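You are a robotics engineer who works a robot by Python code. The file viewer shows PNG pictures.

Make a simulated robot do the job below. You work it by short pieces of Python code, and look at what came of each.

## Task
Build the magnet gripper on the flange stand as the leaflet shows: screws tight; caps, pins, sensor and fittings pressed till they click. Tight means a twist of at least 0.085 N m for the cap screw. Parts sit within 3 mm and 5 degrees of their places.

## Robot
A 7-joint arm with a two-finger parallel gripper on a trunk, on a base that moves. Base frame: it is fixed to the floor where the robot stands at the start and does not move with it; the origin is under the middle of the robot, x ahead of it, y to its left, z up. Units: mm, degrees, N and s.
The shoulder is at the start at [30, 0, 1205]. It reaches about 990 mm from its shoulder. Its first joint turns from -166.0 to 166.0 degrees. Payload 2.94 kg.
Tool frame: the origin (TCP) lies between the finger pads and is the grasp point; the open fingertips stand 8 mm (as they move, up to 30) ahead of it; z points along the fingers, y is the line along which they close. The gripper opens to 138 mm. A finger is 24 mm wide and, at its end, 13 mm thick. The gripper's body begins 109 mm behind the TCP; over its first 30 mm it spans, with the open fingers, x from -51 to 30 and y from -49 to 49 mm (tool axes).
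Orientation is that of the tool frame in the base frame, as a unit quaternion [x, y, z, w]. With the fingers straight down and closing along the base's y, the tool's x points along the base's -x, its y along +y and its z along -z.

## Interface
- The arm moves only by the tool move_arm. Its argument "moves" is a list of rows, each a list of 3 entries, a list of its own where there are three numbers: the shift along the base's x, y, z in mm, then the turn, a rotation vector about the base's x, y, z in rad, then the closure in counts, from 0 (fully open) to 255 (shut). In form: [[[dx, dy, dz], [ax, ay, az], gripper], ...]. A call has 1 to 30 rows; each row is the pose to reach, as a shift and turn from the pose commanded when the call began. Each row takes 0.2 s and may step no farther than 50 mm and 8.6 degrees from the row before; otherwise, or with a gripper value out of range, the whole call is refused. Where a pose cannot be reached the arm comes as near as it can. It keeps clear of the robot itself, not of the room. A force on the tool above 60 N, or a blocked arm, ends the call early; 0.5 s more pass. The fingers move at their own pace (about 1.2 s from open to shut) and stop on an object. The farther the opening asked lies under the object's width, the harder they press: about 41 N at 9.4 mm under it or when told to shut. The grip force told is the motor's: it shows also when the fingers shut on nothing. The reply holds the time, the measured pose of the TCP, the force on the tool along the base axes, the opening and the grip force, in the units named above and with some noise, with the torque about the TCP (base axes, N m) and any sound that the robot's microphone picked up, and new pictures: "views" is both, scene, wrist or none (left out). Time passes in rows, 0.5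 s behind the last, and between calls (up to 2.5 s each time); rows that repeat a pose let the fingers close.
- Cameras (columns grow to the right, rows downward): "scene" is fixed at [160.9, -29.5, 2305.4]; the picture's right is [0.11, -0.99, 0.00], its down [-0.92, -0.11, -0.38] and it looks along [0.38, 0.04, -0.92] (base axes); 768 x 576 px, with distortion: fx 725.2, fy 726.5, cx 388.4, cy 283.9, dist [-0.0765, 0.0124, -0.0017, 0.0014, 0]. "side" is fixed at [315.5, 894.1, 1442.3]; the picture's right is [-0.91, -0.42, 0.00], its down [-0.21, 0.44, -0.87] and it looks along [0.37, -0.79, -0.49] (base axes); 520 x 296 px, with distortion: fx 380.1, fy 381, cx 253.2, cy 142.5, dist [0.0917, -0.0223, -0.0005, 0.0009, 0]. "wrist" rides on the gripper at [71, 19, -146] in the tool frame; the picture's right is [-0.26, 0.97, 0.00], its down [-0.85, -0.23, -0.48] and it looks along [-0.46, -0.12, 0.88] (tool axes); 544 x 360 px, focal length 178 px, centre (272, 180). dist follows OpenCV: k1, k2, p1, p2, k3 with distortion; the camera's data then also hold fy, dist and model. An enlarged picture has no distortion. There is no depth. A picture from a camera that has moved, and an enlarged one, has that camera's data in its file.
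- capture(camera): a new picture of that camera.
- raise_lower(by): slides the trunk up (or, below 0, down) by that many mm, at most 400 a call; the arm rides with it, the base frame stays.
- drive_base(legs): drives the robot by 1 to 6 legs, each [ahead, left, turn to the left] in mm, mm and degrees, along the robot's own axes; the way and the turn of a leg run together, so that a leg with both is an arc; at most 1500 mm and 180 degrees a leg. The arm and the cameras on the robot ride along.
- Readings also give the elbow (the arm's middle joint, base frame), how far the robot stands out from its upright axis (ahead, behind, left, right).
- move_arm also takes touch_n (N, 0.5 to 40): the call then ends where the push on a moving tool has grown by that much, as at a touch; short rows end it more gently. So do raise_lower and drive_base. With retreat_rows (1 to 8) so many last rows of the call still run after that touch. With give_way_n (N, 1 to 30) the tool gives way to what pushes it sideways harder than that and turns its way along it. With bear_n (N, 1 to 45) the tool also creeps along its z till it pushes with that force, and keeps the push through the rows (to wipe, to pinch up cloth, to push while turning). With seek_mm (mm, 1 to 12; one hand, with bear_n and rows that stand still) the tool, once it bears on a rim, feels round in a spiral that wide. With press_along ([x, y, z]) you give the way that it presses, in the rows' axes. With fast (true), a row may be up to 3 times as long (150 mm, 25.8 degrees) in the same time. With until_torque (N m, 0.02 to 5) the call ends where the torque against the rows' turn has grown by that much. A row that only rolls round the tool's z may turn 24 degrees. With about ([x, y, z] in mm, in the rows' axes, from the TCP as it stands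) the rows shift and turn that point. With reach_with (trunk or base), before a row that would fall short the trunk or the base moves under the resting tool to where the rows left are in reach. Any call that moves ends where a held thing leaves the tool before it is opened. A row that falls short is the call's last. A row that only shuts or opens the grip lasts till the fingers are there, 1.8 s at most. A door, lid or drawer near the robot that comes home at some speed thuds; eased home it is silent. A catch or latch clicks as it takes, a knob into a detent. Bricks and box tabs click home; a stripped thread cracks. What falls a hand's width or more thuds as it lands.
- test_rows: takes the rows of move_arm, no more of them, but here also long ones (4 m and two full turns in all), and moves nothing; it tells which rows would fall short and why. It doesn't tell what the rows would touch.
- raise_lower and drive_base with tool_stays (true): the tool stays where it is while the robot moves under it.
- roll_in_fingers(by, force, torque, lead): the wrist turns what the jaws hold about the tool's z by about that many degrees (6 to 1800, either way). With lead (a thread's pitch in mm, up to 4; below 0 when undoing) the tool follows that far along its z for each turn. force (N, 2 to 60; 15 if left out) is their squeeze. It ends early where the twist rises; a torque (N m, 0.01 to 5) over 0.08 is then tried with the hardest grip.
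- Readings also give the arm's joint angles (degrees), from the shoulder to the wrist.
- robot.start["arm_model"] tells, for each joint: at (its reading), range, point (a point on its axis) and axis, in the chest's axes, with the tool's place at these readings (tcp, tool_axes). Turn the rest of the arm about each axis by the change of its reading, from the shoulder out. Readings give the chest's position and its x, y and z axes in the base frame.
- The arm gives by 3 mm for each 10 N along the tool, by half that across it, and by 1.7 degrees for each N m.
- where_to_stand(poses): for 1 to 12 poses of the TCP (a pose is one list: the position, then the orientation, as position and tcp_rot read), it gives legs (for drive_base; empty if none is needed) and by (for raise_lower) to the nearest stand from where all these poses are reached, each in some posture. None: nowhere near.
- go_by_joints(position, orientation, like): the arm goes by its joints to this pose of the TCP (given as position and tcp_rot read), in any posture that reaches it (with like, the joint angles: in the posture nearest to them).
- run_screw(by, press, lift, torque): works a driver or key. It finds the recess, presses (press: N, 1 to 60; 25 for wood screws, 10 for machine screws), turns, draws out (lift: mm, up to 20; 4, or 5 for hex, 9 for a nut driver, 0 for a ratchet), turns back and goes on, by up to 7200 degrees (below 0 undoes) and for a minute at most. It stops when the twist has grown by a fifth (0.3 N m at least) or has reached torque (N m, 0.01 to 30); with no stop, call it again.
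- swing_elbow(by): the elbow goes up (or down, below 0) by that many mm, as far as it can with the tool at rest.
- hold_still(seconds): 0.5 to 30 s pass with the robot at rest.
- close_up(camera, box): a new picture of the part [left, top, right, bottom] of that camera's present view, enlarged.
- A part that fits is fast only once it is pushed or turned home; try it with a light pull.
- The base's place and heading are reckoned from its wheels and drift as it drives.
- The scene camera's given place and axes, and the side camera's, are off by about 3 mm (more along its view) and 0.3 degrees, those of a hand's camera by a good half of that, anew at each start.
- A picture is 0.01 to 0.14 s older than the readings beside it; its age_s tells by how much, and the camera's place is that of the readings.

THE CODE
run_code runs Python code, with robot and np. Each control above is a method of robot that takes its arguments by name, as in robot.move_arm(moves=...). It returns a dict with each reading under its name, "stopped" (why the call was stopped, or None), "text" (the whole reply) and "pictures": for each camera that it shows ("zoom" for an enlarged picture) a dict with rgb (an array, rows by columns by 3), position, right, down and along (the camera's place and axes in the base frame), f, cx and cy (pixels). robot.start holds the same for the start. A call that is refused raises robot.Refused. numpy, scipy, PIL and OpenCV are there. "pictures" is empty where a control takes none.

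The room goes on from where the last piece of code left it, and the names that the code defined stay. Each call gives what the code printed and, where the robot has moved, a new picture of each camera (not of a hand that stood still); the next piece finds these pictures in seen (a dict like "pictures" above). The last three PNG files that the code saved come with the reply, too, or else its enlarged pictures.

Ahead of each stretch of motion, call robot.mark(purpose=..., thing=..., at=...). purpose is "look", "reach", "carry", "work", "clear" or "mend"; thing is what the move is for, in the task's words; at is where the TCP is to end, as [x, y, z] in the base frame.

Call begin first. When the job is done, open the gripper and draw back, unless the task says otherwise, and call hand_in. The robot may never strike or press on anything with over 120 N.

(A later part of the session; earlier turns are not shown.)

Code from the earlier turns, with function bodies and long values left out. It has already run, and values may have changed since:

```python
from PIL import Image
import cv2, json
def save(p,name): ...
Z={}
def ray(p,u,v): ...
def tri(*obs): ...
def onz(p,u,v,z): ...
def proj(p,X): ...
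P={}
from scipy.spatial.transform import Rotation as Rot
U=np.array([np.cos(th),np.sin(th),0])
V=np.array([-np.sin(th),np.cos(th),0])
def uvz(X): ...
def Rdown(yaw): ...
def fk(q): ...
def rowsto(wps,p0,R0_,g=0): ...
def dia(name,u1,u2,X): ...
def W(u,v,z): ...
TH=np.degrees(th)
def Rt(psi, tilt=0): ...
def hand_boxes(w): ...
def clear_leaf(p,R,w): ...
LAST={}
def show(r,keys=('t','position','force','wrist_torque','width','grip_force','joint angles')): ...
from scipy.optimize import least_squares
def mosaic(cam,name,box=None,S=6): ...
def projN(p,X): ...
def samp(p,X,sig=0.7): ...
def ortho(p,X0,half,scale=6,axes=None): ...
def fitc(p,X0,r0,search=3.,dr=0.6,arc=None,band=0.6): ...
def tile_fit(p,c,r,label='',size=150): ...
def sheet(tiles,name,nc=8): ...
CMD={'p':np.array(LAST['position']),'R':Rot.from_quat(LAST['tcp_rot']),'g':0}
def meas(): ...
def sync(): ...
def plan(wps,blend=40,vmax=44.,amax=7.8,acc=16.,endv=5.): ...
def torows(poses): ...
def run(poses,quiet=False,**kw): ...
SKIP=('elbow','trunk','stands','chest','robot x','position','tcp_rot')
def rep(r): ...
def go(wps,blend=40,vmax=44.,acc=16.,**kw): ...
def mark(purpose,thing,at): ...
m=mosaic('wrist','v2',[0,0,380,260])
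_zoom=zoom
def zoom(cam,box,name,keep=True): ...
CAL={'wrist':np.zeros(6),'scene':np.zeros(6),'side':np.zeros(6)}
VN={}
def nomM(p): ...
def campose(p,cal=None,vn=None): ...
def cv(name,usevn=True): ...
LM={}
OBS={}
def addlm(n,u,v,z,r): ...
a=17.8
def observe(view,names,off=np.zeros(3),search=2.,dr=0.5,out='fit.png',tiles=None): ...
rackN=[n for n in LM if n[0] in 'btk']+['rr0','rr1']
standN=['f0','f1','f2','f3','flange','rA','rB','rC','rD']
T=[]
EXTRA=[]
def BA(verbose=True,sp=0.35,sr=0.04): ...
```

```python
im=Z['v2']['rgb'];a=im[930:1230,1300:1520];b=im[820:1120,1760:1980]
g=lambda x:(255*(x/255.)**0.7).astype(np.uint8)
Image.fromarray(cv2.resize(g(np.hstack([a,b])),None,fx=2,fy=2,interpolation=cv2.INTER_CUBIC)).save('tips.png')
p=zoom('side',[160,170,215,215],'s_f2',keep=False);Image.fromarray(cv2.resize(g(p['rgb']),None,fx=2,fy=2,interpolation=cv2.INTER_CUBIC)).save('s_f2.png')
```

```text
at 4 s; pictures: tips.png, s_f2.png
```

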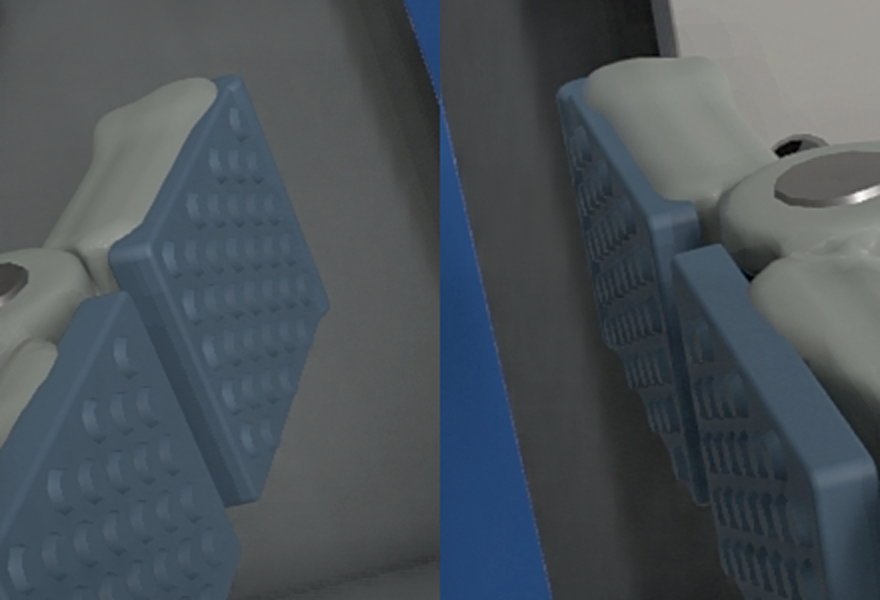

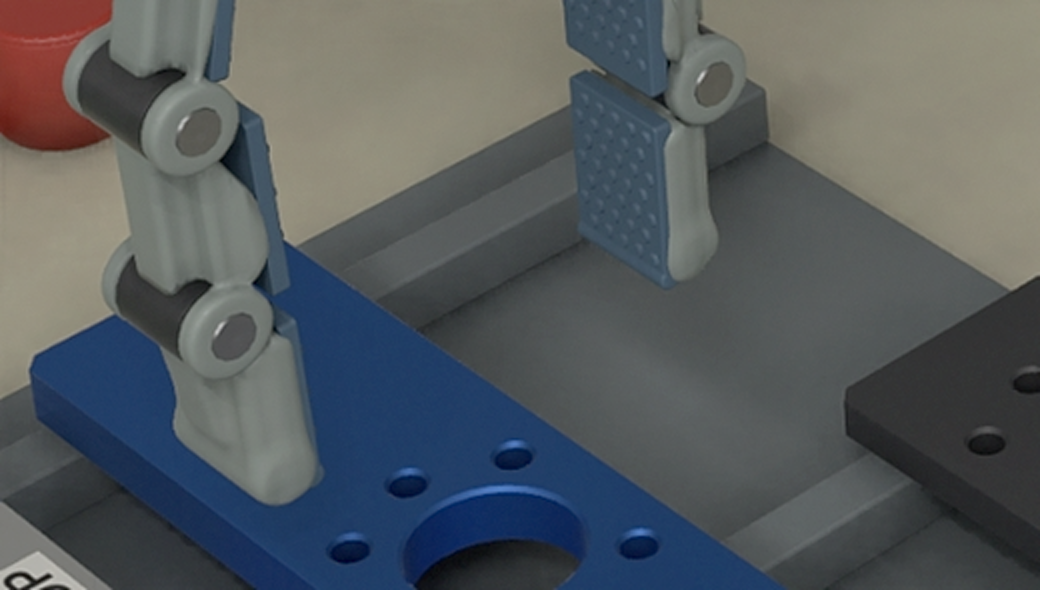

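```python
def toolpose(name):
    p=Z[name];M=nomM(p);Rm=M@MC.T;return p['position']-Rm@PC,Rm
# nominal camera mount in the tool frame, from the readings
Rs=[];ps=[]
for p,tp,q in [(Z['w0'],robot.start['position'],robot.start['tcp_rot']),(Z['v1'],Z['v1']['tcp'],Z['v1']['q']),(Z['v2'],Z['v2']['tcp'],Z['v2']['q'])]:
    Rm=Rot.from_quat(q).as_matrix();Rs.append(Rm.T@nomM(p));ps.append(Rm.T@(p['position']-np.array(tp)));print(ps[-1],np.round(Rs[-1].T,4).tolist())
MC=Rot.from_matrix(Rs).mean().as_matrix();PC=np.mean(ps,0)
v2=cv('v2');sf=cv('s_f2');tp,Rm=toolpose('v2')
def tt(X): return Rm.T@(X-tp)
for (a,b) in [((238,72),(667,291)),((331,308),(579,236)),((148,246),(668,124)),((257,503),(570,78))]:
    X,e=tri((v2,1300+a[0]/2,930+a[1]/2),(sf,b[0]/2,b[1]/2));print(tt(X),e)
c,d=ray(v2,1760+(556-440)/2,820+88/2);c=tt(c);d=Rm.T@d;print('right tip',[c+d*(z-c[2])/d[2] for z in (22,25,28)])
c,d=ray(v2,1760+(652-440)/2,820+214/2);c=tt(c);d=Rm.T@d;print('right heel',[c+d*(z-c[2])/d[2] for z in (-5,-2,1)])
# plate thickness from the side view
X=onz(sf,32/2,372/2,874.9);print(uvz(X),[projN(sf,X-[0,0,t])*2 for t in (8,10,12)])
X=onz(sf,846/2,402/2,871);print(uvz(X),[projN(sf,X-[0,0,t])*2 for t in (6,8,10)])
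```

```text
[  70.8   20.1 -145.8] [[-0.2615, 0.9652, 0.0006], [-0.8492, -0.2298, -0.4755], [-0.4589, -0.1248, 0.8797]]
[  69.53   19.13 -145.5 ] [[-0.2621, 0.965, -0.0006], [-0.8484, -0.2308, -0.4764], [-0.4599, -0.1243, 0.8792]]
[  70.72   19.72 -145.2 ] [[-0.2635, 0.9647, -0.0005], [-0.8474, -0.2318, -0.4777], [-0.4609, -0.1254, 0.8785]]
[ 11.38 -36.37  30.25] [0.2, 0.2]
[-13.59 -36.7   31.17] [0.2, 0.2]
[ 12.41 -37.74  -4.21] [1.2, 1.2]
[-12.86 -37.79  -2.16] [0.1, 0.1]
right tip [array([13.76, 34.2 , 22.  ]), array([12.72, 34.48, 25.  ]), array([11.69, 34.76, 28.  ])]
right heel [array([12.49, 36.45, -5.  ]), array([11.23, 36.83, -2.  ]), array([ 9.97, 37.21,  1.  ])]
[ 97.84 331.74 874.9 ] [array([ 37.77, 407.13]), array([ 39.2 , 415.86]), array([ 40.63, 424.58])]
[-12.01 231.9  871.  ] [array([847.74, 428.33]), array([848.32, 437.06]), array([848.9 , 445.78])]
at 4 s; pictures: none, as the robot has not moved
```

```python
camT=MC@CAL['wrist'][:3]+np.array([1.1,0.75,-0.5]);print(camT)
EXTRA[:]=[lambda cal,L,ni:(MC@cal['wrist'][:3]-camT)/0.5]
BA()
def ctr(names): return np.mean([LM[n][0] for n in names],0)
BN=['b0','b1','b2','b3','bp0','bp1','bh0','bh1','bc'];FN=['f0','f1','f2','f3']
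print(uvz(ctr(BN)),uvz(ctr(FN)))
MOUNT=[]
def here():
    p=robot.capture(camera='wrist')['pictures']['wrist'];M=nomM(p);Rm=M@MC.T
    return p['position']-Rm@PC,Rot.from_matrix(Rm)
def sync(): CMD['p'],CMD['R']=here()
def pose_str(p,R):
    M=R.as_matrix();x=M[:,0];psi=(np.degrees(np.arctan2(-x[1],-x[0]))-TH+180)%360-180
    return 'uvz %s psi %.2f zaxis %s'%(uvz(p),psi,np.round(np.degrees([M[:,2]@U,M[:,2]@V]),2))
def rep(r):
    LAST.update({k:v for k,v in r.items() if k!='pictures'})
    p,R=here();pm,Rm=meas();MOUNT.append((R.inv().apply(pm-p),np.degrees((R.inv()*Rm).as_rotvec())))
    print(pose_str(p,R),'| read-cam',uvz(pm)-uvz(p),'|',' | '.join(l for l in r['text'].split('\n') if not l.startswith(SKIP)))
print(pose_str(*here()));sync()
c=ctr(BN);c[2]=c[2]+0.8-9.5+30
mark('reach','blue plate',c)
r=go([(c+[0,0,25],Rt(0),131),(c,Rt(0),131)],blend=10,vmax=25,acc=10)
```

```text
[ 1.65 -0.22  0.5 ]
wrist [-0.63 -1.48 -0.28 -0.02  0.01  0.07] +- [0.48 0.48 0.48 0.12 0.1  0.15]
scene [-3.35 -1.34  1.95  0.14 -0.05 -0.1 ] +- [3.34 2.85 2.57 0.12 0.13 0.16]
side [-1.17  2.64  8.16  0.21 -0.05  0.06] +- [2.06 1.95 1.42 0.14 0.15 0.12]
plates med 0.06 [] 
s_plates med 0.08 [] 
s_stand2 med 0.09 [] 
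stand2 med 0.07 [] 
v1 med 0.05 [] [ 0.03 -0.06  0.06  0.01  0.03 -0.02]
v2 med 0.09 [] [-0.04  0.05 -0.05 -0.01 -0.03  0.01]
[ -3.74 304.8  874.94] [  0.47   5.22 922.32]
uvz [  0.86 305.11 944.89] psi -0.02 zaxis [-0.13 -0.15]
uvz [ -5.43 302.97 897.32] psi 0.02 zaxis [0.31 0.18] | read-cam [ 0.32  1.96 -0.42] | t: 5.7 | force: [-1.2, -0.5, 0.6] | wrist_torque: [0.02, 0.0, 0.01] | width: 67.0 | grip_force: 0.0 | joint angles: [-48.0, 48.3, 2.4, 92.7, -3.1, 38.9, 52.4] | joints allow a turn about the tool's z of: [160.0, -260.0]
at 6 s; pictures: scene, wrist, side
```

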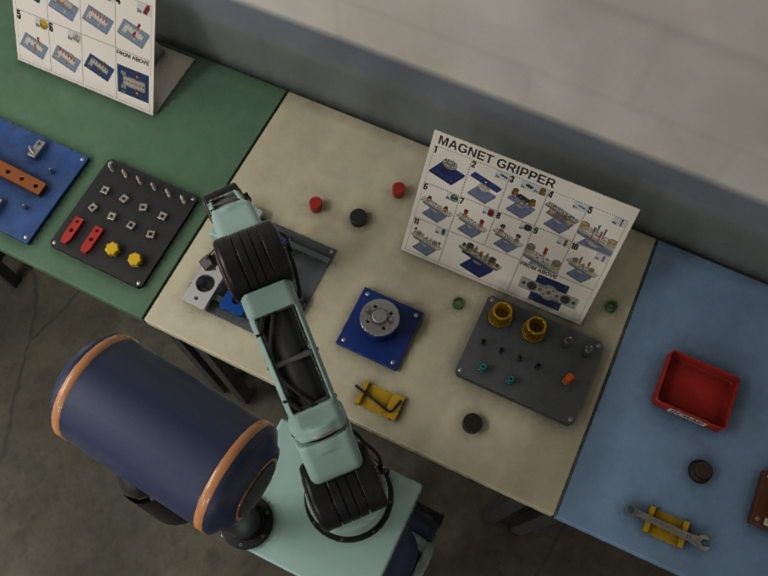

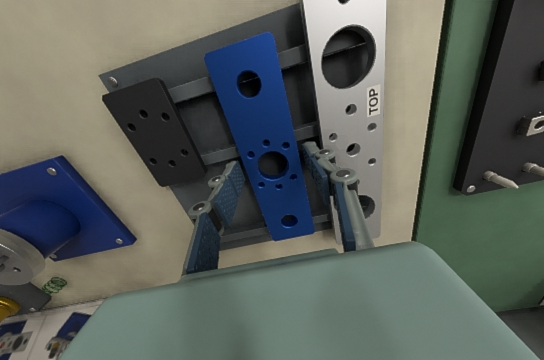

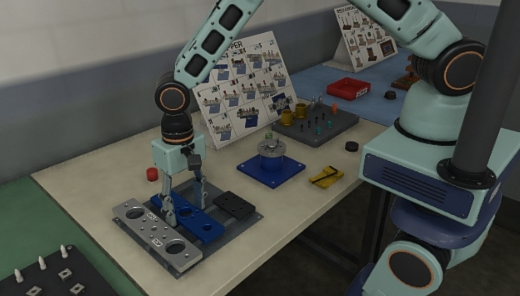

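```python
m=mosaic('wrist','v3',[0,10,400,260])
T=[];observe('v3',[n for n in rackN if n not in('tc0','tf0','tp0','t3','t0','rr1','tf1')],tiles=T,search=3.5);observe('v3',['rA','rC','rD'],tiles=T,search=4);sheet(T,'fit.png',13)
def locate(view,names=None,sp=1.5,sr=0.15,store=True):
    ob=[(n,OBS[(v,n)]) for v,n in OBS if v==view and (names is None or n in names)]
    L=np.array([LM[n][0] for n,o in ob]);xy=np.array([o[:2] for n,o in ob])
    def res(vn,det=False):
        pos,M=campose(Z[view],None,vn);d=(L-pos)@M;e=(d[:,:2]/d[:,2:]-xy)*d[:,2:]
        if det: return e
        e=e/0.12;n2=(e**2).sum(1,keepdims=True)+1e-12
        return np.r_[(e*np.sqrt(np.log1p(n2/4)*4/n2)).ravel(),vn/np.r_[[sp]*3,[sr]*3]]
    so=least_squares(res,np.zeros(6));e=np.linalg.norm(res(so.x,True),axis=1)
    if store: VN[view]=so.x
    print(view,'vn',so.x,'med %.2f'%np.median(e),[(ob[i][0],round(float(e[i]),1)) for i in np.where(e>0.5)[0]])
    return so.x
def truetool(view):
    pos,M=campose(Z[view],None,VN.get(view));c=CAL['wrist']
    Mn=M@Rot.from_rotvec(np.radians(c[3:])).as_matrix().T;pn=pos-Mn@c[:3];Rm=Mn@MC.T
    return pn-Rm@PC,Rot.from_matrix(Rm)
locate('v3');print(pose_str(*truetool('v3')));print(pose_str(*here()));print(pose_str(*meas()))
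print(LAST['chest position'],LAST['robot x, y, heading'],LAST['chest axes'])
```

```text
v3 vn [ 1.76  0.72 -1.02 -0.14 -0.02 -0.02] med 0.08 [('t2', 0.6), ('rr0', 1.4)]
uvz [ -3.84 303.87 896.42] psi 0.00 zaxis [0.37 0.06]
uvz [ -5.43 302.97 897.32] psi 0.02 zaxis [0.31 0.18]
uvz [ -5.11 304.93 896.9 ] psi 0.04 zaxis [0.23 0.04]
[258.1, 64.0, 1204.1] [256.3, 62.5, -18.3] [[0.9493, -0.3143, 0.0], [0.3143, 0.9493, 0.0], [0.0, 0.0, 1.0]]
at 6 s; pictures: fit.png
```

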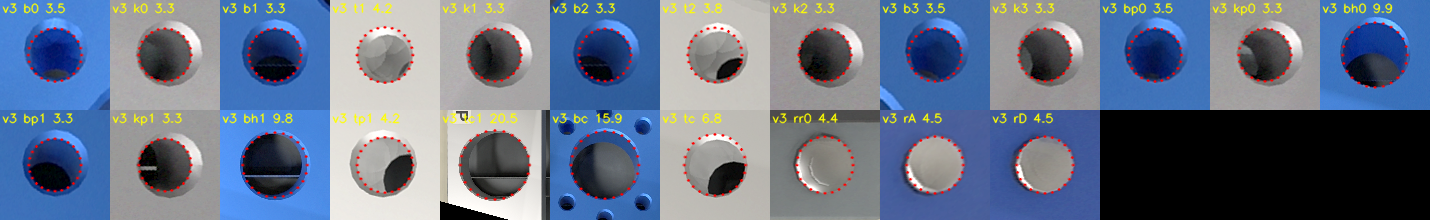

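```python
OBS.pop(('v3','rr0'));OBS.pop(('v3','t1'));OBS.pop(('v3','t2'));OBS.pop(('v3','tc'))
def dist_c(a,b,d,s=0.1):
    return lambda cal,L,ni: np.array([(np.linalg.norm(L[ni[a]]-L[ni[b]])-d)/s])
def level_c(a,b,s=0.15):
    return lambda cal,L,ni: np.array([(L[ni[a]][2]-L[ni[b]][2])/s])
EXTRA[:]=[lambda cal,L,ni:(MC@cal['wrist'][:3]-camT)/0.5,dist_c('bh0','bh1',152),dist_c('tc0','tc1',152),dist_c('tf0','tf1',228),dist_c('rA','rD',114),dist_c('rC','rD',114),
  level_c('rA','rB'),level_c('rA','rC'),level_c('rA','rD'),level_c('bh0','bh1'),level_c('tc0','tc1')]
BA(sp=0.7,sr=0.08)
def setcmd(view): CMD['p'],CMD['R']=truetool(view)
setcmd('v3');print(pose_str(CMD['p'],CMD['R']),uvz(ctr(BN)),uvz(ctr(FN)))
def grip(g,n=1,**kw): return run([(CMD['p'],CMD['R'],g)]*n,**kw)
r=grip(180)
F0=ctr(FN);p0=CMD['p'].copy()
tgt=np.r_[F0[:2],978.]
mark('carry','blue plate',tgt)
if 50<r['width']<58:
    r=go([(np.r_[p0[:2],975],Rt(0),180),(np.r_[F0[:2],1000],Rt(90),180),(tgt,Rt(90),180)],blend=[45,15])
```

```text
wrist [-0.6  -1.49 -0.28  0.04  0.01  0.07] +- [0.48 0.48 0.48 0.08 0.1  0.15]
scene [-2.42 -2.31  0.16  0.07 -0.09 -0.09] +- [3.45 2.51 1.41 0.09 0.13 0.16]
side [-0.36  1.04  7.18  0.1  -0.06  0.02] +- [2.   1.46 0.9  0.09 0.15 0.1 ]
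plates med 0.05 [] 
s_plates med 0.09 [] 
s_stand2 med 0.07 [] 
stand2 med 0.06 [] 
v1 med 0.05 [] [-0.2  -0.5   0.5   0.04  0.06 -0.02]
v2 med 0.10 [] [-0.84 -0.04  0.18  0.03 -0.06  0.02]
v3 med 0.05 [] [ 1.05  0.56 -0.65 -0.06 -0.01 -0.02]
uvz [ -4.56 303.69 896.72] psi 0.01 zaxis [0.33 0.13] [ -4.55 304.68 874.84] [ -0.2    4.81 922.02]
uvz [ -5.4  303.14 897.41] psi 0.01 zaxis [0.32 0.26] | read-cam [ 0.22  1.99 -0.41] | t: 6.4 | force: [-0.2, 0.8, 0.2] | mean force: [0.52, 0.32, 0.21] | wrist_torque: [-0.05, -0.06, 0.01] | width: 55.7 | grip_force: 40.8 | joint angles: [-48.0, 48.3, 2.4, 92.7, -3.0, 38.8, 52.4] | joints allow a turn about the tool's z of: [160.0, -260.0]
uvz [  0.88   5.46 977.54] psi 90.16 zaxis [ 0.06 -0.23] | read-cam [-2.43  0.46 -0.04] | t: 10.4 | force: [0.1, -0.7, -3.4] | wrist_torque: [0.01, -0.01, 0.01] | width: 55.7 | grip_force: 41.0 | joint angles: [1.6, 21.6, 21.9, 128.3, -15.1, 32.4, -57.9] | joints allow a turn about the tool's z of: [300.0, -160.0]
at 10 s; pictures: scene, wrist, side
```

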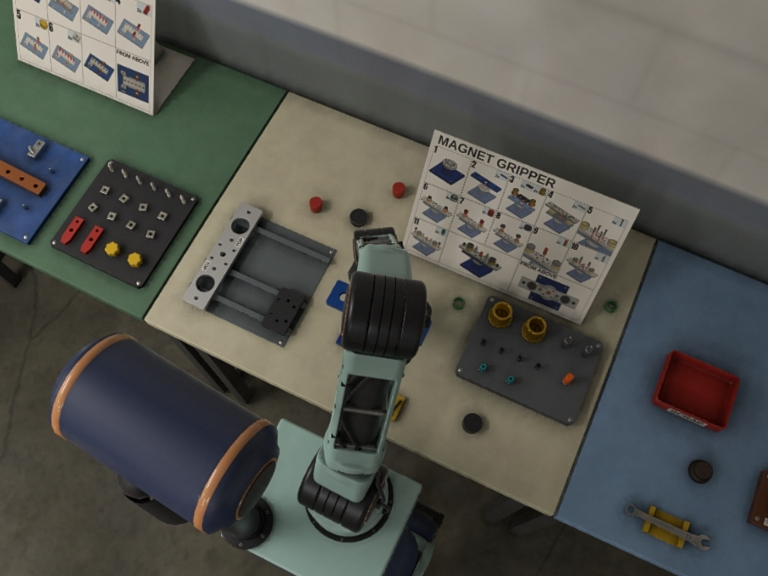

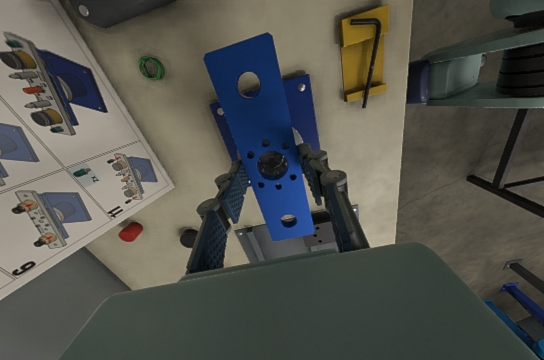

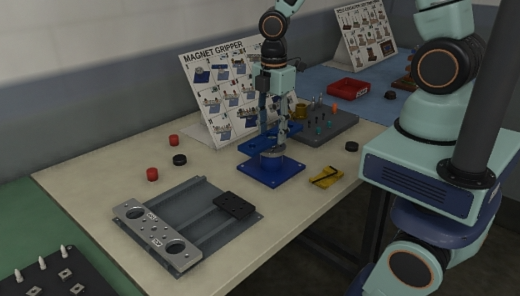

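```python
m=mosaic('wrist','v4',[60,0,400,260]);Image.fromarray(m['rgb']).resize((1190,910)).save('m.png')
p=zoom('side',[228,115,315,195],'s4',keep=False);Image.fromarray(cv2.resize(g(p['rgb']),None,fx=2,fy=2,interpolation=cv2.INTER_CUBIC)).save('s.png')
```

```text
at 10 s; pictures: m.png, s.png
```

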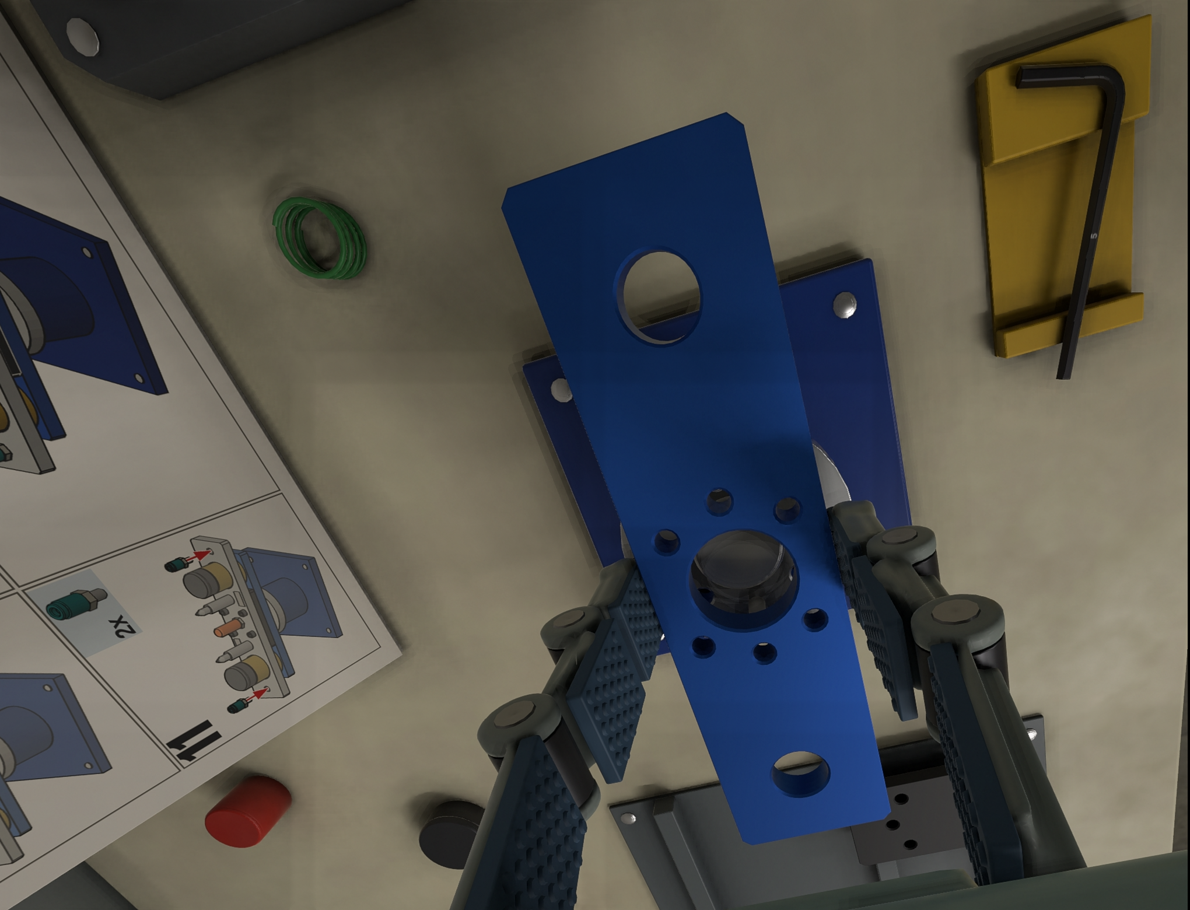

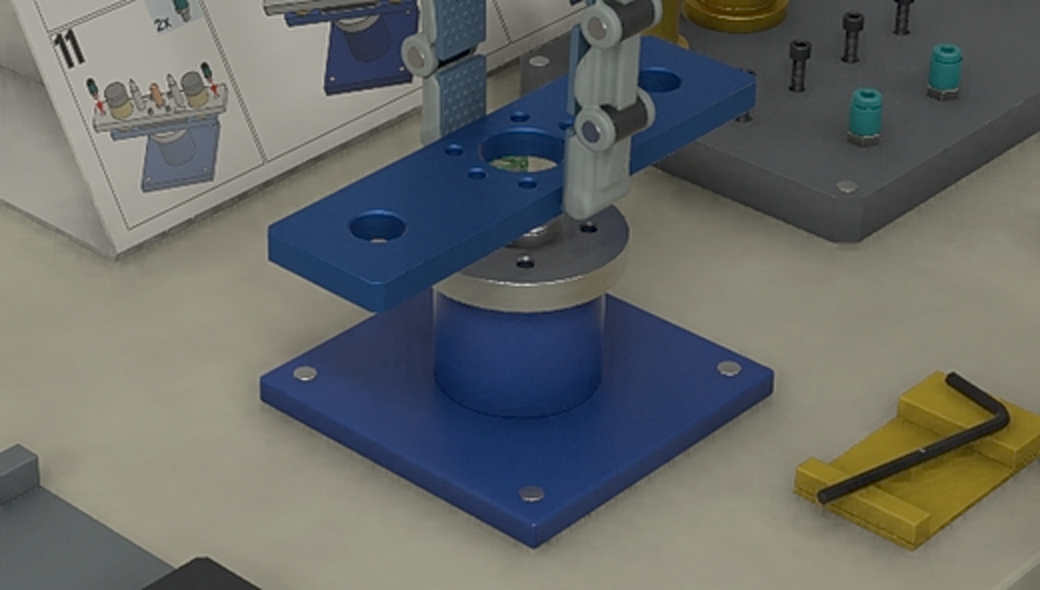

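```python
offm=ctr(FN)-W(0,0,919.5);print(uvz(ctr(FN)))
for n,k in [('tA','trivA'),('tD','trivD'),('tC','trivC')]: LM[n]=[P[k]+[0,0,2]+offm*[1,1,0],4.5]
T=[]
observe('tray',['tA','tD','tC'],tiles=T,search=4);observe('s_tray',['tA','tD','tC'],tiles=T,search=5)
observe('v1',['tD','tC'],tiles=T,search=5)
observe('v4',['rB','rC','rr1','rr0','k0','k3','kp0','tA'],tiles=T,search=4)
observe('s4',['rA','rC','rD','f1','f2','tD'],tiles=T,search=2)
def platelm(pre,c,z,which):
    a=17.68;d={'0':(a,a,3.4),'1':(-a,a,3.4),'2':(-a,-a,3.4),'3':(a,-a,3.4),'p0':(0,25,3.4),'p1':(0,-25,3.4),'h0':(0,76,10),'h1':(0,-76,10),'c':(0,0,16)}
    for k in which: LM[pre+k]=[np.r_[c[:2],z]+d[k][0]*U+d[k][1]*V,d[k][2]]
    return [pre+k for k in which]
HB=platelm('hb',CMD['p'],CMD['p'][2]-21.9,['0','1','2','3','p0','p1','h0','h1','c'])
observe('v4',HB,tiles=T,search=3);observe('s4',['hb0','hb1','hb3','hbp0','hbh0'],tiles=T,search=3)
sheet(T,'fit.png',13)
```

```text
[ -0.2    4.81 922.02]
at 10 s; pictures: fit.png
```

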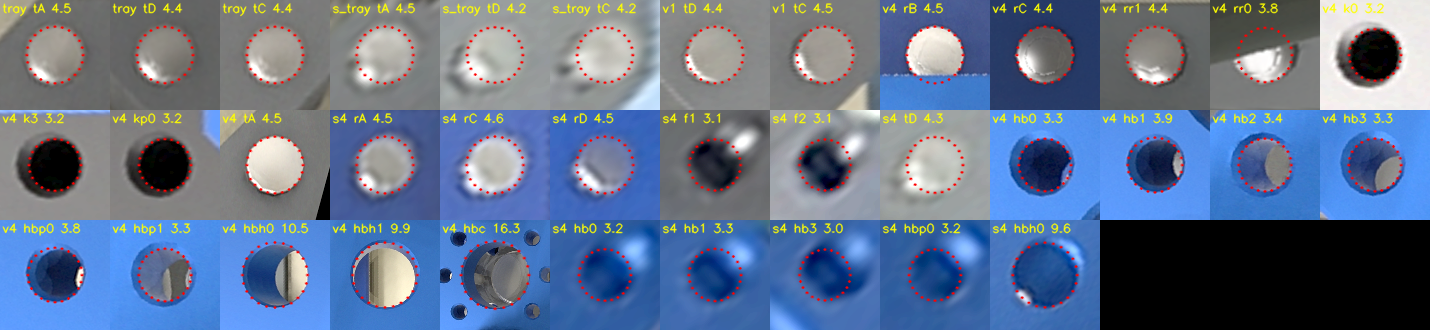

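```python
for k in [('v4','rr0'),('v4','hb1'),('v4','hbp0'),('v4','hbh0')]: OBS.pop(k)
EXTRA+= [level_c('hb0',n,0.1) for n in ['hb2','hb3','hbp1','hbc']]+[level_c('hbh0','hbh1',0.5),level_c('hb1','hb0',.1),level_c('hbp0','hb0',.1),level_c('hbh1','hbc',.2),level_c('tA','tD'),level_c('tC','tD')]
BA(sp=0.7,sr=0.08)
for n in HB+FN+['flange','rA','rB','rC','rD','tA','tD','tC']: print(n,uvz(LM[n][0]))
print(pose_str(*truetool('v4')),'|',pose_str(CMD['p'],CMD['R']))
```

```text
wrist [-0.5  -1.16 -0.11  0.04  0.12  0.04] +- [0.42 0.41 0.46 0.06 0.07 0.11]
scene [-0.87 -1.36  0.95  0.14 -0.14 -0.19] +- [2.56 2.14 1.16 0.08 0.1  0.11]
side [ 0.94  0.41  7.69  0.06 -0.19  0.01] +- [1.7  1.06 0.77 0.06 0.1  0.07]
plates med 0.06 [] 
s4 med 0.07 [] 
s_plates med 0.09 [] 
s_stand2 med 0.11 [] 
s_tray med 0.15 [] 
stand2 med 0.08 [] 
tray med 0.11 [] 
v1 med 0.06 [] [-0.21 -0.94  0.28  0.02  0.06  0.01]
v2 med 0.09 [] [-0.74 -0.1   0.1   0.   -0.04  0.05]
v3 med 0.05 [] [ 1.17  0.51 -0.71 -0.07  0.01  0.01]
v4 med 0.03 [] [-0.29  0.55  0.38  0.03  0.06 -0.07]
hb0 [ 17.38  24.04 955.65]
hb1 [-17.82  23.88 955.65]
hb2 [-17.93 -11.48 955.65]
hb3 [ 17.48 -11.36 955.66]
hbp0 [ -0.67  31.62 955.65]
hbp1 [ -0.19 -18.66 955.65]
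hbh0 [ -0.88  82.87 955.65]
hbh1 [  0.01 -69.81 955.65]
hbc [ -0.32   6.88 955.65]
f0 [ 18.55  22.88 921.72]
f1 [-16.92  22.79 921.83]
f2 [-16.78 -12.61 921.88]
f3 [ 18.67 -12.59 921.67]
flange [  1.34   4.86 921.53]
rA [ 57.73  62.12 860.38]
rB [ 58.14 -51.82 860.38]
rC [-55.87 -52.11 860.35]
rD [-56.28  61.92 860.29]
tA [ 156.42 -184.5   870.49]
tD [ -13.68 -184.94  870.48]
tC [ -13.12 -425.05  870.47]
uvz [  0.33   5.88 977.9 ] psi 90.09 zaxis [-0.01 -0.22] | uvz [ -0.2    4.81 978.  ] psi 90.00 zaxis [0. 0.]
at 10 s; pictures: none, as the robot has not moved
```

```python
setcmd('v4')
def rz(deg): return Rot.from_euler('z',deg,degrees=True)
def line(p1,R1,g,step=3.,p0=None,R0=None):
    p0=CMD['p'] if p0 is None else p0;R0=CMD['R'] if R0 is None else R0
    n=max(1,int(np.ceil(np.linalg.norm(p1-p0)/step)));rv=(R1*R0.inv()).as_rotvec()
    return [(p0+(p1-p0)*i/n,Rot.from_rotvec(rv*i/n)*R0,g) for i in range(1,n+1)]
p1=CMD['p']+1.2*U-1.25*V+[0,0,-2];R1=rz(-0.1)*CMD['R']
p2=p1.copy();p2[2]=954.6
mark('carry','blue plate',p2)
r=run([(p1,R1,180)]+line(p2,R1,180,2.5,p1,R1)+[(p2,R1,180)]*2,touch_n=10)
p=zoom('side',[228,115,315,195],'s5',keep=False);Image.fromarray(cv2.resize(g(p['rgb']),None,fx=2,fy=2,interpolation=cv2.INTER_CUBIC)).save('s.png')
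```

```text
uvz [  2.2    4.5  955.62] psi 90.10 zaxis [-0.11 -0.12] | read-cam [-1.92  1.3  -1.22] | t: 12.9 | force: [0.5, 0.5, -0.8] | mean force: [0.26, -0.07, 0.3] | wrist_torque: [-0.07, 0.1, 0.02] | width: 55.7 | grip_force: 40.3 | joint angles: [0.3, 25.0, 20.1, 128.3, -17.3, 29.3, -56.2] | joints allow a turn about the tool's z of: [300.0, -160.0]
at 13 s; pictures: scene, wrist, side, s.png
```

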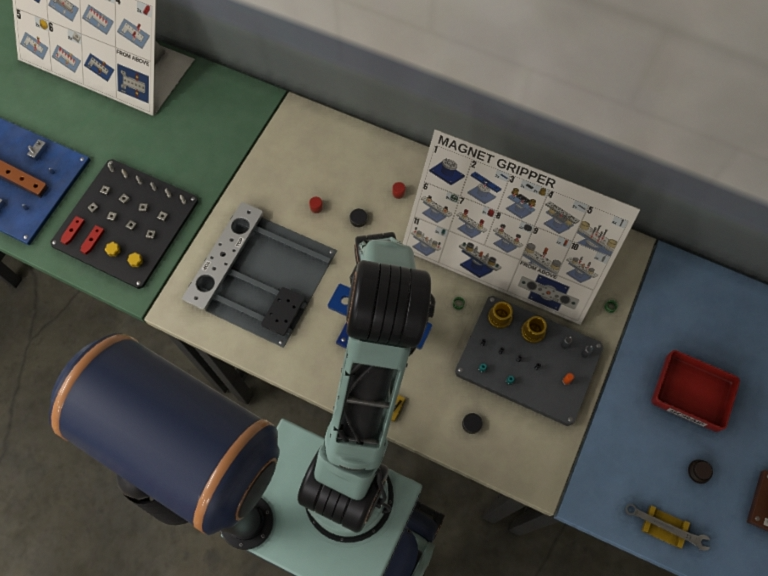

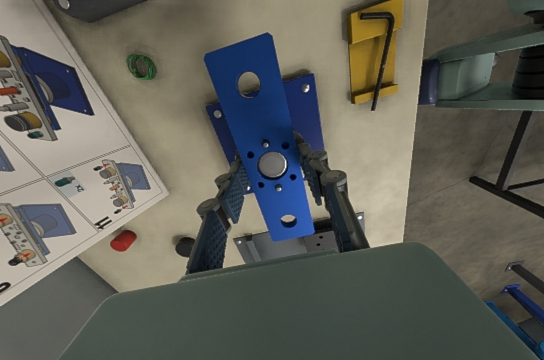

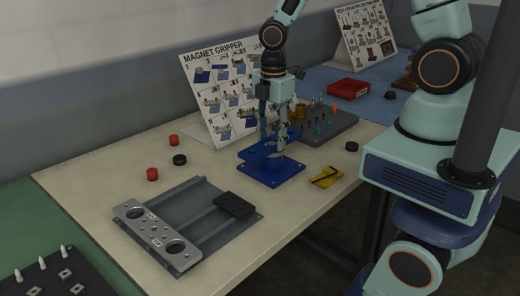

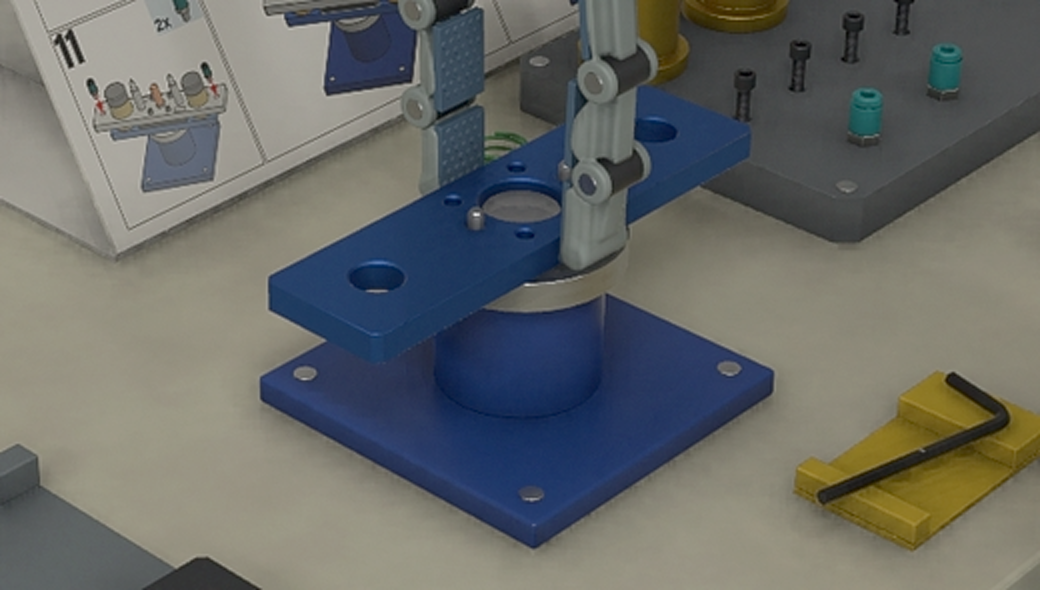

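```python
m=mosaic('wrist','v5',[60,0,400,260])
T=[];observe('v5',['rB','rC','rr1','k0','k3','kp0'],tiles=T,search=3)
observe('s5',['rA','rC','rD','tD'],tiles=T,search=1)
SB=platelm('sb',ctr(FN),933.8,['0','1','2','3','h0','h1','c'])
observe('v5',SB,tiles=T,search=3,dr=0.2);observe('s5',['sb0','sb1','sb3','sbh0'],tiles=T,search=2)
sheet(T,'fit.png',13)
KN=['k0','k1','k2','k3','kp0','kp1'];print(uvz(ctr(KN)),[uvz(LM[n][0]) for n in KN])
locate('v5',['rB','rC','rr1','k0','k3','kp0'],sp=0.8,sr=0.08);print(pose_str(*truetool('v5')),'|',pose_str(CMD['p'],CMD['R']))
ck=ctr(KN);ck[2]+=0.8-6.3+30
p0=CMD['p'].copy()
mark('clear','blue plate',p0+[0,0,40])
r=grip(128,quiet=True)
mark('reach','black spacer',ck)
r=go([(p0+[0,0,45],CMD['R'],128),(np.r_[ck[:2],985],Rt(0),128),(ck,Rt(0),128)],blend=[20,45])
print(uvz(ck))
```

```text
[-57.79 205.18 870.73] [array([-40.17, 222.95, 870.79]), array([-75.57, 222.79, 870.54]), array([-75.45, 187.48, 870.74]), array([-40.02, 187.51, 870.73]), array([-32.75, 205.2 , 870.78]), array([-82.76, 205.16, 870.77])]
v5 vn [-0.11  0.3   0.23  0.01  0.    0.04] med 0.06 []
uvz [  1.93   4.78 955.86] psi 90.14 zaxis [-0.12 -0.11] | uvz [  1.53   4.63 954.6 ] psi 89.99 zaxis [-0.01 -0.22]
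uvz [-59.59 206.06 896.51] psi 0.04 zaxis [-0.05  0.11] | read-cam [-0.96  0.14 -1.51] | t: 17.6 | force: [0.8, 0.0, 0.3] | wrist_torque: [0.02, 0.04, 0.02] | width: 68.3 | grip_force: 0.0 | joint angles: [-43.7, 37.8, 3.7, 116.7, -5.3, 25.6, 51.8] | joints allow a turn about the tool's z of: [180.0, -270.0]
[-57.79 205.18 895.23]
at 18 s; pictures: scene, wrist, side, fit.png
```

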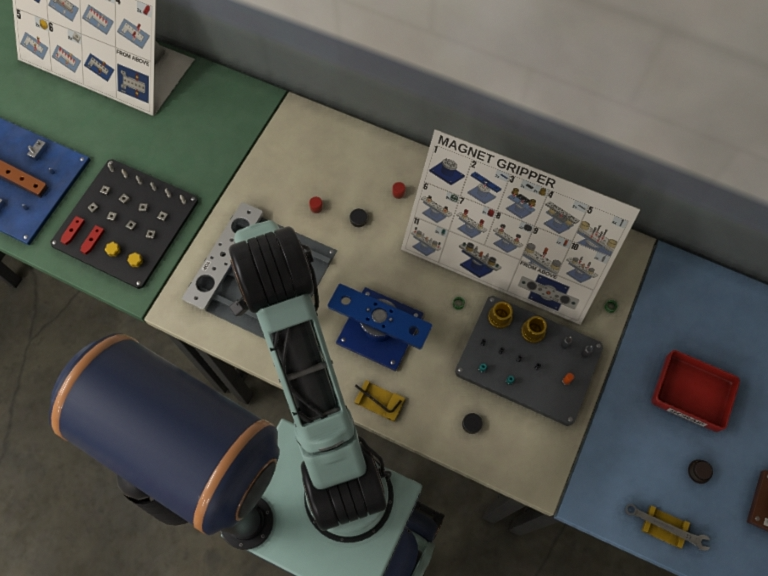

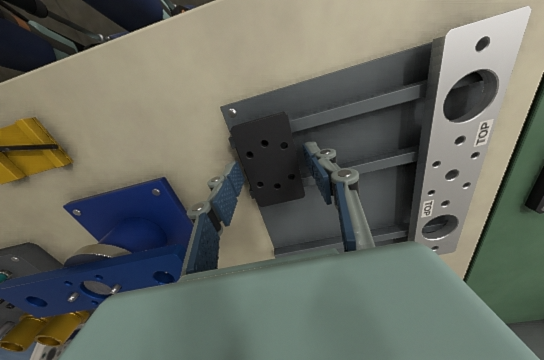

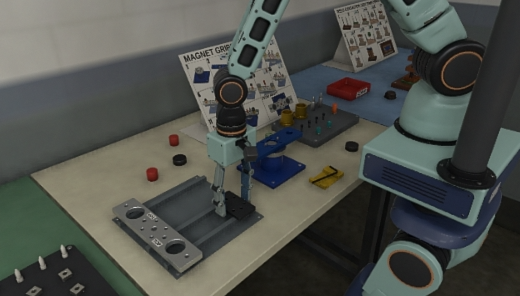

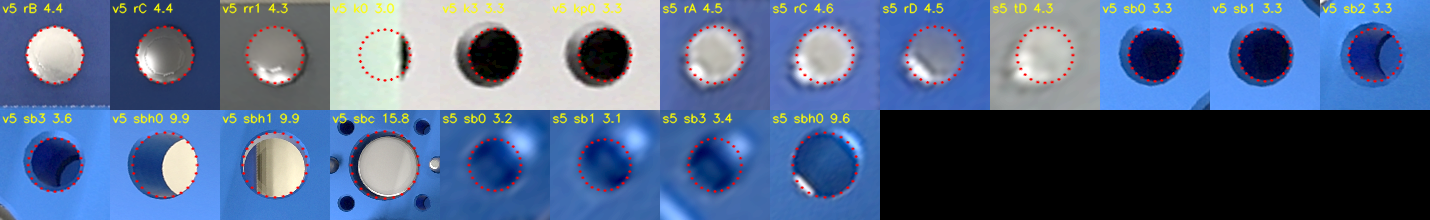

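```python
OBS.pop(('v5','k0'));OBS.pop(('v5','sb3'))
m=mosaic('wrist','v6',[20,20,530,320])
zoom('scene',[318,268,446,364],'c6',keep=False);zoom('side',[228,115,315,195],'s6',keep=False)
T=[];observe('v6',KN+['rr0','rC','rD','t0','t1','t2','t3','tc0','tc1','tf1','tp0','tp1'],tiles=T,search=3,dr=0.2)
NB=platelm('B',ctr(FN),933.8,['0','1','2','3','h0','h1','c'])
observe('c6',NB+['rB','rC'],tiles=T,search=2,dr=0.2);observe('s6',['B2','B3','Bh1','Bc','rC'],tiles=T,search=2,dr=.2);observe('v6',['Bh0','Bh1','Bc'],tiles=T,search=3,dr=.2)
sheet(T,'fit.png',13)
```

```text
at 18 s; pictures: fit.png
```

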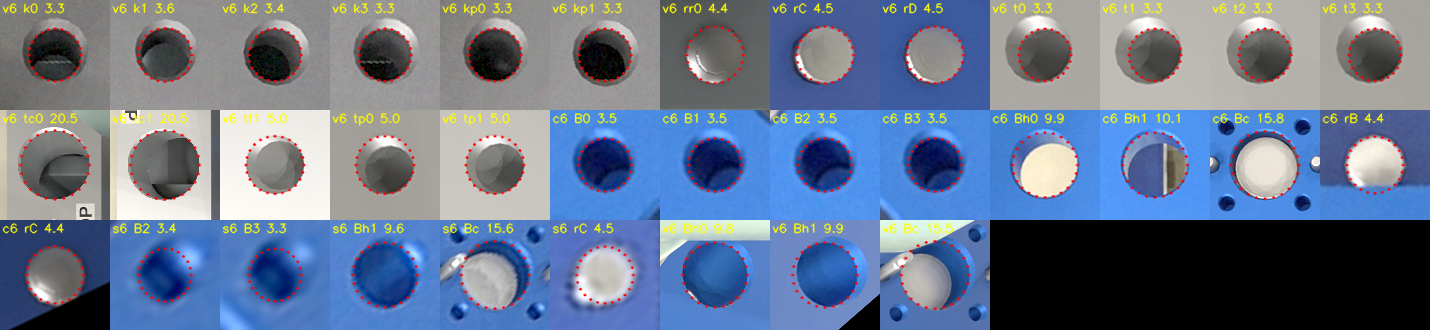

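```python
for k in [('v6','tf1'),('v6','tp0'),('v6','tp1'),('c6','rB'),('v6','Bc'),('v6','Bh0'),('v6','Bh1'),('v6','rr0'),('s6','Bc'),('v2','rr0'),('v2','t1')]: OBS.pop(k,None)
EXTRA+=[level_c('sb0',n,0.1) for n in ['sb1','sb2','sb3','sbh0','sbh1','sbc']]+[level_c('B0',n,0.1) for n in ['B1','B2','B3','Bh0','Bh1','Bc']]+[level_c('B0','sb0',0.15)]
BA(sp=0.7,sr=0.08)
for n in SB+NB+FN: print(n,uvz(LM[n][0]),end='; ')
print();print(pose_str(*truetool('v6')),'|',pose_str(CMD['p'],CMD['R']),uvz(ctr(KN)))
```

```text
wrist [-0.46 -1.01 -0.02  0.05  0.14  0.04] +- [0.4  0.38 0.45 0.05 0.06 0.1 ]
scene [ 0.07 -1.88  0.85  0.13 -0.18 -0.17] +- [2.37 1.93 1.1  0.07 0.09 0.1 ]
side [ 0.84 -0.01  7.56  0.04 -0.18  0.02] +- [1.64 0.97 0.7  0.05 0.1  0.07]
c6 med 0.00 [] 
plates med 0.06 [] 
s4 med 0.06 [] 
s5 med 0.07 [] 
s6 med 0.07 [] 
s_plates med 0.09 [] 
s_stand2 med 0.10 [] 
s_tray med 0.18 [] 
stand2 med 0.10 [] 
tray med 0.08 [] 
v1 med 0.06 [] [-0.25 -0.93  0.41  0.02  0.07  0.  ]
v2 med 0.10 [] [-0.84 -0.04  0.36  0.02 -0.04  0.05]
v3 med 0.04 [] [ 1.07  0.6  -0.52 -0.05  0.01  0.01]
v4 med 0.03 [] [-0.29  0.45  0.41  0.04  0.06 -0.08]
v5 med 0.02 [] [-0.08  0.34  0.34 -0.01  0.    0.02]
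v6 med 0.07 [] [ 0.35 -0.37 -0.97 -0.02 -0.01  0.  ]
sb0 [ 18.87  22.99 933.88]; sb1 [-16.56  22.89 933.85]; sb2 [-16.36 -12.51 933.88]; sb3 [ 19.32 -12.77 933.88]; sbh0 [  1.02  81.26 933.88]; sbh1 [  1.5  -70.72 933.88]; sbc [  1.29   5.25 933.88]; B0 [ 18.7   23.11 933.97]; B1 [-16.68  23.03 933.97]; B2 [-16.49 -12.3  934.  ]; B3 [ 18.86 -12.27 933.99]; Bh0 [  1.17  81.31 933.97]; Bh1 [  1.31 -70.57 933.97]; Bc [  1.39   5.31 933.97]; f0 [ 18.58  22.95 921.69]; f1 [-16.89  22.86 921.81]; f2 [-16.75 -12.55 921.84]; f3 [ 18.71 -12.54 921.6 ]; 
uvz [-59.1  205.78 895.56] psi 0.04 zaxis [-0.03  0.09] | uvz [-57.79 205.18 895.23] psi 0.00 zaxis [0. 0.] [-57.77 205.29 870.83]
at 18 s; pictures: none, as the robot has not moved
```

```python
setcmd('v6');F0=W(1.0,5.25,0)
r=grip(180,quiet=True);print(r['width'])
p0=CMD['p'].copy();tgt=F0-1.3*V+[0,0,977]
mark('carry','black spacer',tgt)
if 50<r['width']<58:
    r=go([(np.r_[p0[:2],990],Rt(0),180),(np.r_[tgt[:2],998],Rt(90),180),(tgt,Rt(90),180)],blend=[35,15])
    m=mosaic('wrist','v7',[130,20,400,260]);zoom('side',[228,115,315,195],'s7',keep=False)
    T=[];observe('v7',['rB','rC','rr1','Bh1','Bh0'],tiles=T,search=3,dr=.2)
    HK=platelm('hk',F0,CMD['p'][2]-24.7,['0','1','2','3','p0','p1'])
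    for n in HK: LM[n][1]=3.3
    observe('v7',HK,tiles=T,search=3,dr=.15);observe('s7',['hk0','hk1','hk3','hkp0'],tiles=T,search=3,dr=.15);sheet(T,'fit.png',13)
    Image.fromarray(cv2.resize(g(Z['s7']['rgb']),None,fx=2,fy=2,interpolation=cv2.INTER_CUBIC)).save('s.png')
```

```text
56.1
uvz [  2.01   2.91 976.53] psi 89.66 zaxis [ 0.18 -0.2 ] | read-cam [0.07 2.25 0.57] | t: 22.2 | force: [0.6, -0.2, -0.2] | wrist_torque: [0.0, -0.02, -0.02] | width: 56.1 | grip_force: 40.7 | joint angles: [1.2, 21.9, 21.2, 128.0, -15.1, 32.3, -57.8] | joints allow a turn about the tool's z of: [300.0, -160.0]
at 22 s; pictures: scene, wrist, side, fit.png, s.png
```

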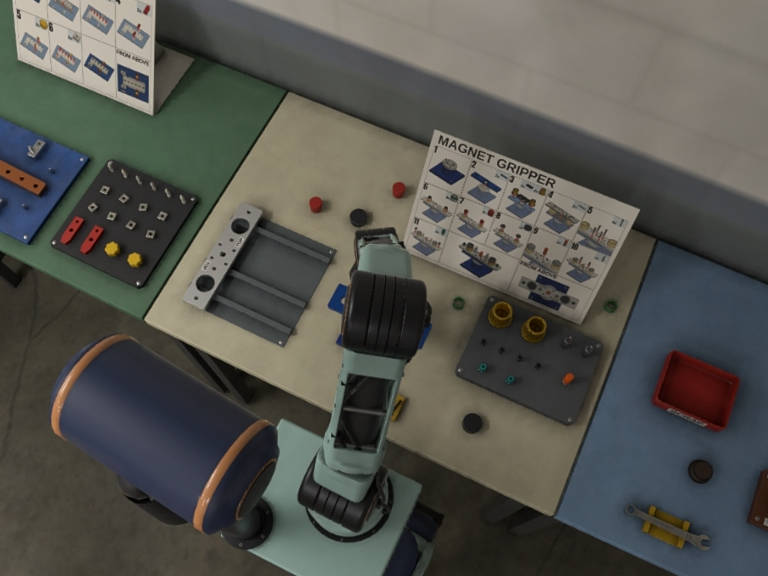

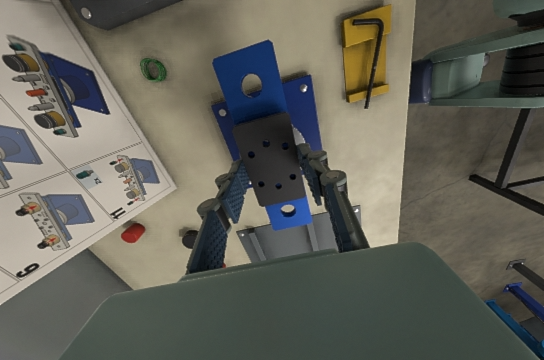

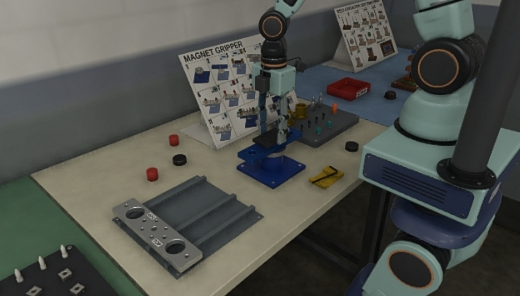

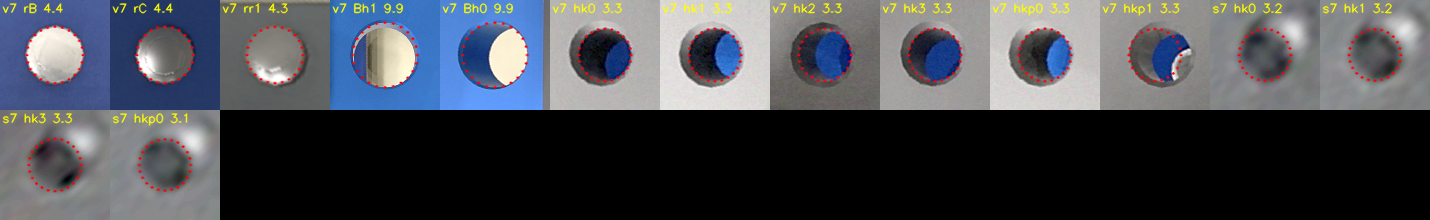

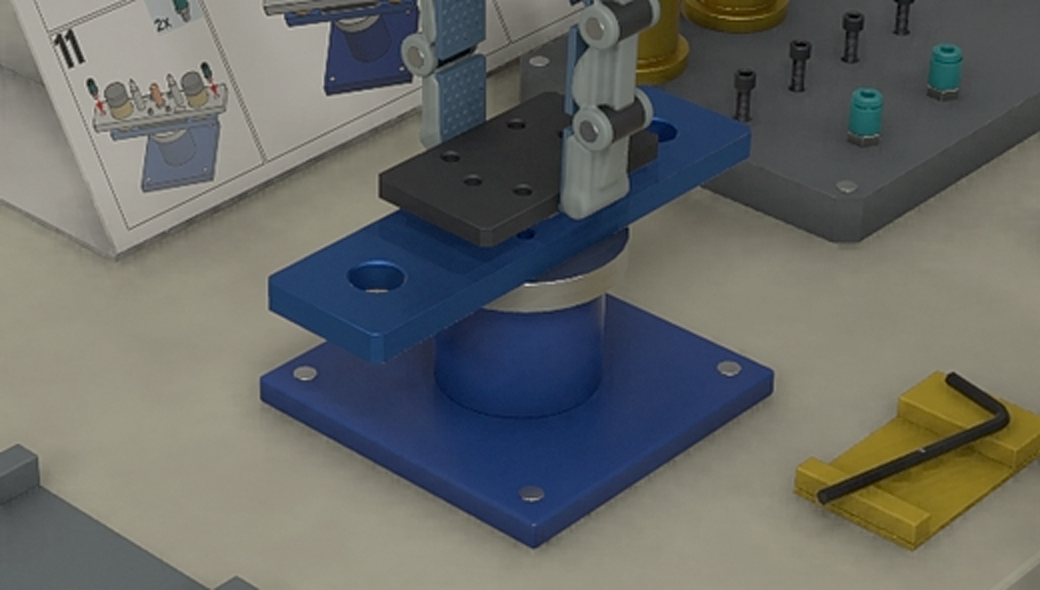

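```python
OBS.pop(('v7','hkp1'));HK.remove('hkp1')
EXTRA+=[level_c('hk0',n,0.15) for n in HK[1:]]
BA(verbose=False,sp=0.7,sr=0.08);print(VN['v7'])
for n in HK+NB: print(n,uvz(LM[n][0]),end='; ')
print();print(pose_str(*truetool('v7')),'|',pose_str(CMD['p'],CMD['R']));print(uvz(ctr(HK[:4])),uvz(ctr(NB[:4])),uvz(ctr(FN)))
```

```text
[ 0.73  0.76  0.14 -0.01  0.04  0.06]
hk0 [ 19.73  22.95 951.64]; hk1 [-15.7   23.35 951.57]; hk2 [-16.06 -12.03 951.64]; hk3 [ 19.33 -12.45 951.69]; hkp0 [  2.06  30.41 951.61]; B0 [ 18.66  22.82 933.85]; B1 [-16.72  22.76 933.85]; B2 [-16.54 -12.57 933.87]; B3 [ 18.8  -12.56 933.86]; Bh0 [  1.06  80.97 933.85]; Bh1 [  1.28 -70.95 933.84]; Bc [  1.34   5.03 933.85]; 
uvz [  2.29   3.82 976.62] psi 89.72 zaxis [ 0.15 -0.22] | uvz [  1.     3.95 977.  ] psi 90.00 zaxis [0. 0.]
[  1.82   5.46 951.63] [  1.05   5.11 933.86] [  0.87   4.92 921.61]
at 22 s; pictures: none, as the robot has not moved
```

```python
setcmd('v7')
p1=CMD['p']-0.87*U-0.45*V+[0,0,-1.5];R1=rz(0.7)*CMD['R']
p2=p1.copy();p2[2]=965.3
mark('carry','black spacer',p2)
r=run([(p1,R1,180)]+line(p2,R1,180,2.2,p1,R1)+[(p2,R1,180)]*2,touch_n=10)
def sidepic(box=[228,115,315,195],name='s_',out='s.png',k=2):
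    p=zoom('side',box,name,keep=False);Image.fromarray(cv2.resize(g(p['rgb']),None,fx=k,fy=k,interpolation=cv2.INTER_CUBIC)).save(out);return p
sidepic();zoom('wrist',[215,115,335,215],'w_');
```

```text
uvz [  2.5    2.22 965.39] psi 90.51 zaxis [-0.06 -0.08] | read-cam [-1.51  2.14  0.81] | t: 23.9 | force: [0.5, -0.2, 4.7] | mean force: [-0.47, 0.19, 4.32] | wrist_torque: [0.15, 0.06, -0.04] | width: 56.1 | grip_force: 41.0 | joint angles: [1.2, 23.4, 20.9, 128.3, -15.9, 30.8, -58.2] | joints allow a turn about the tool's z of: [300.0, -160.0]
at 24 s; pictures: scene, wrist, side, s.png, w_.png
```

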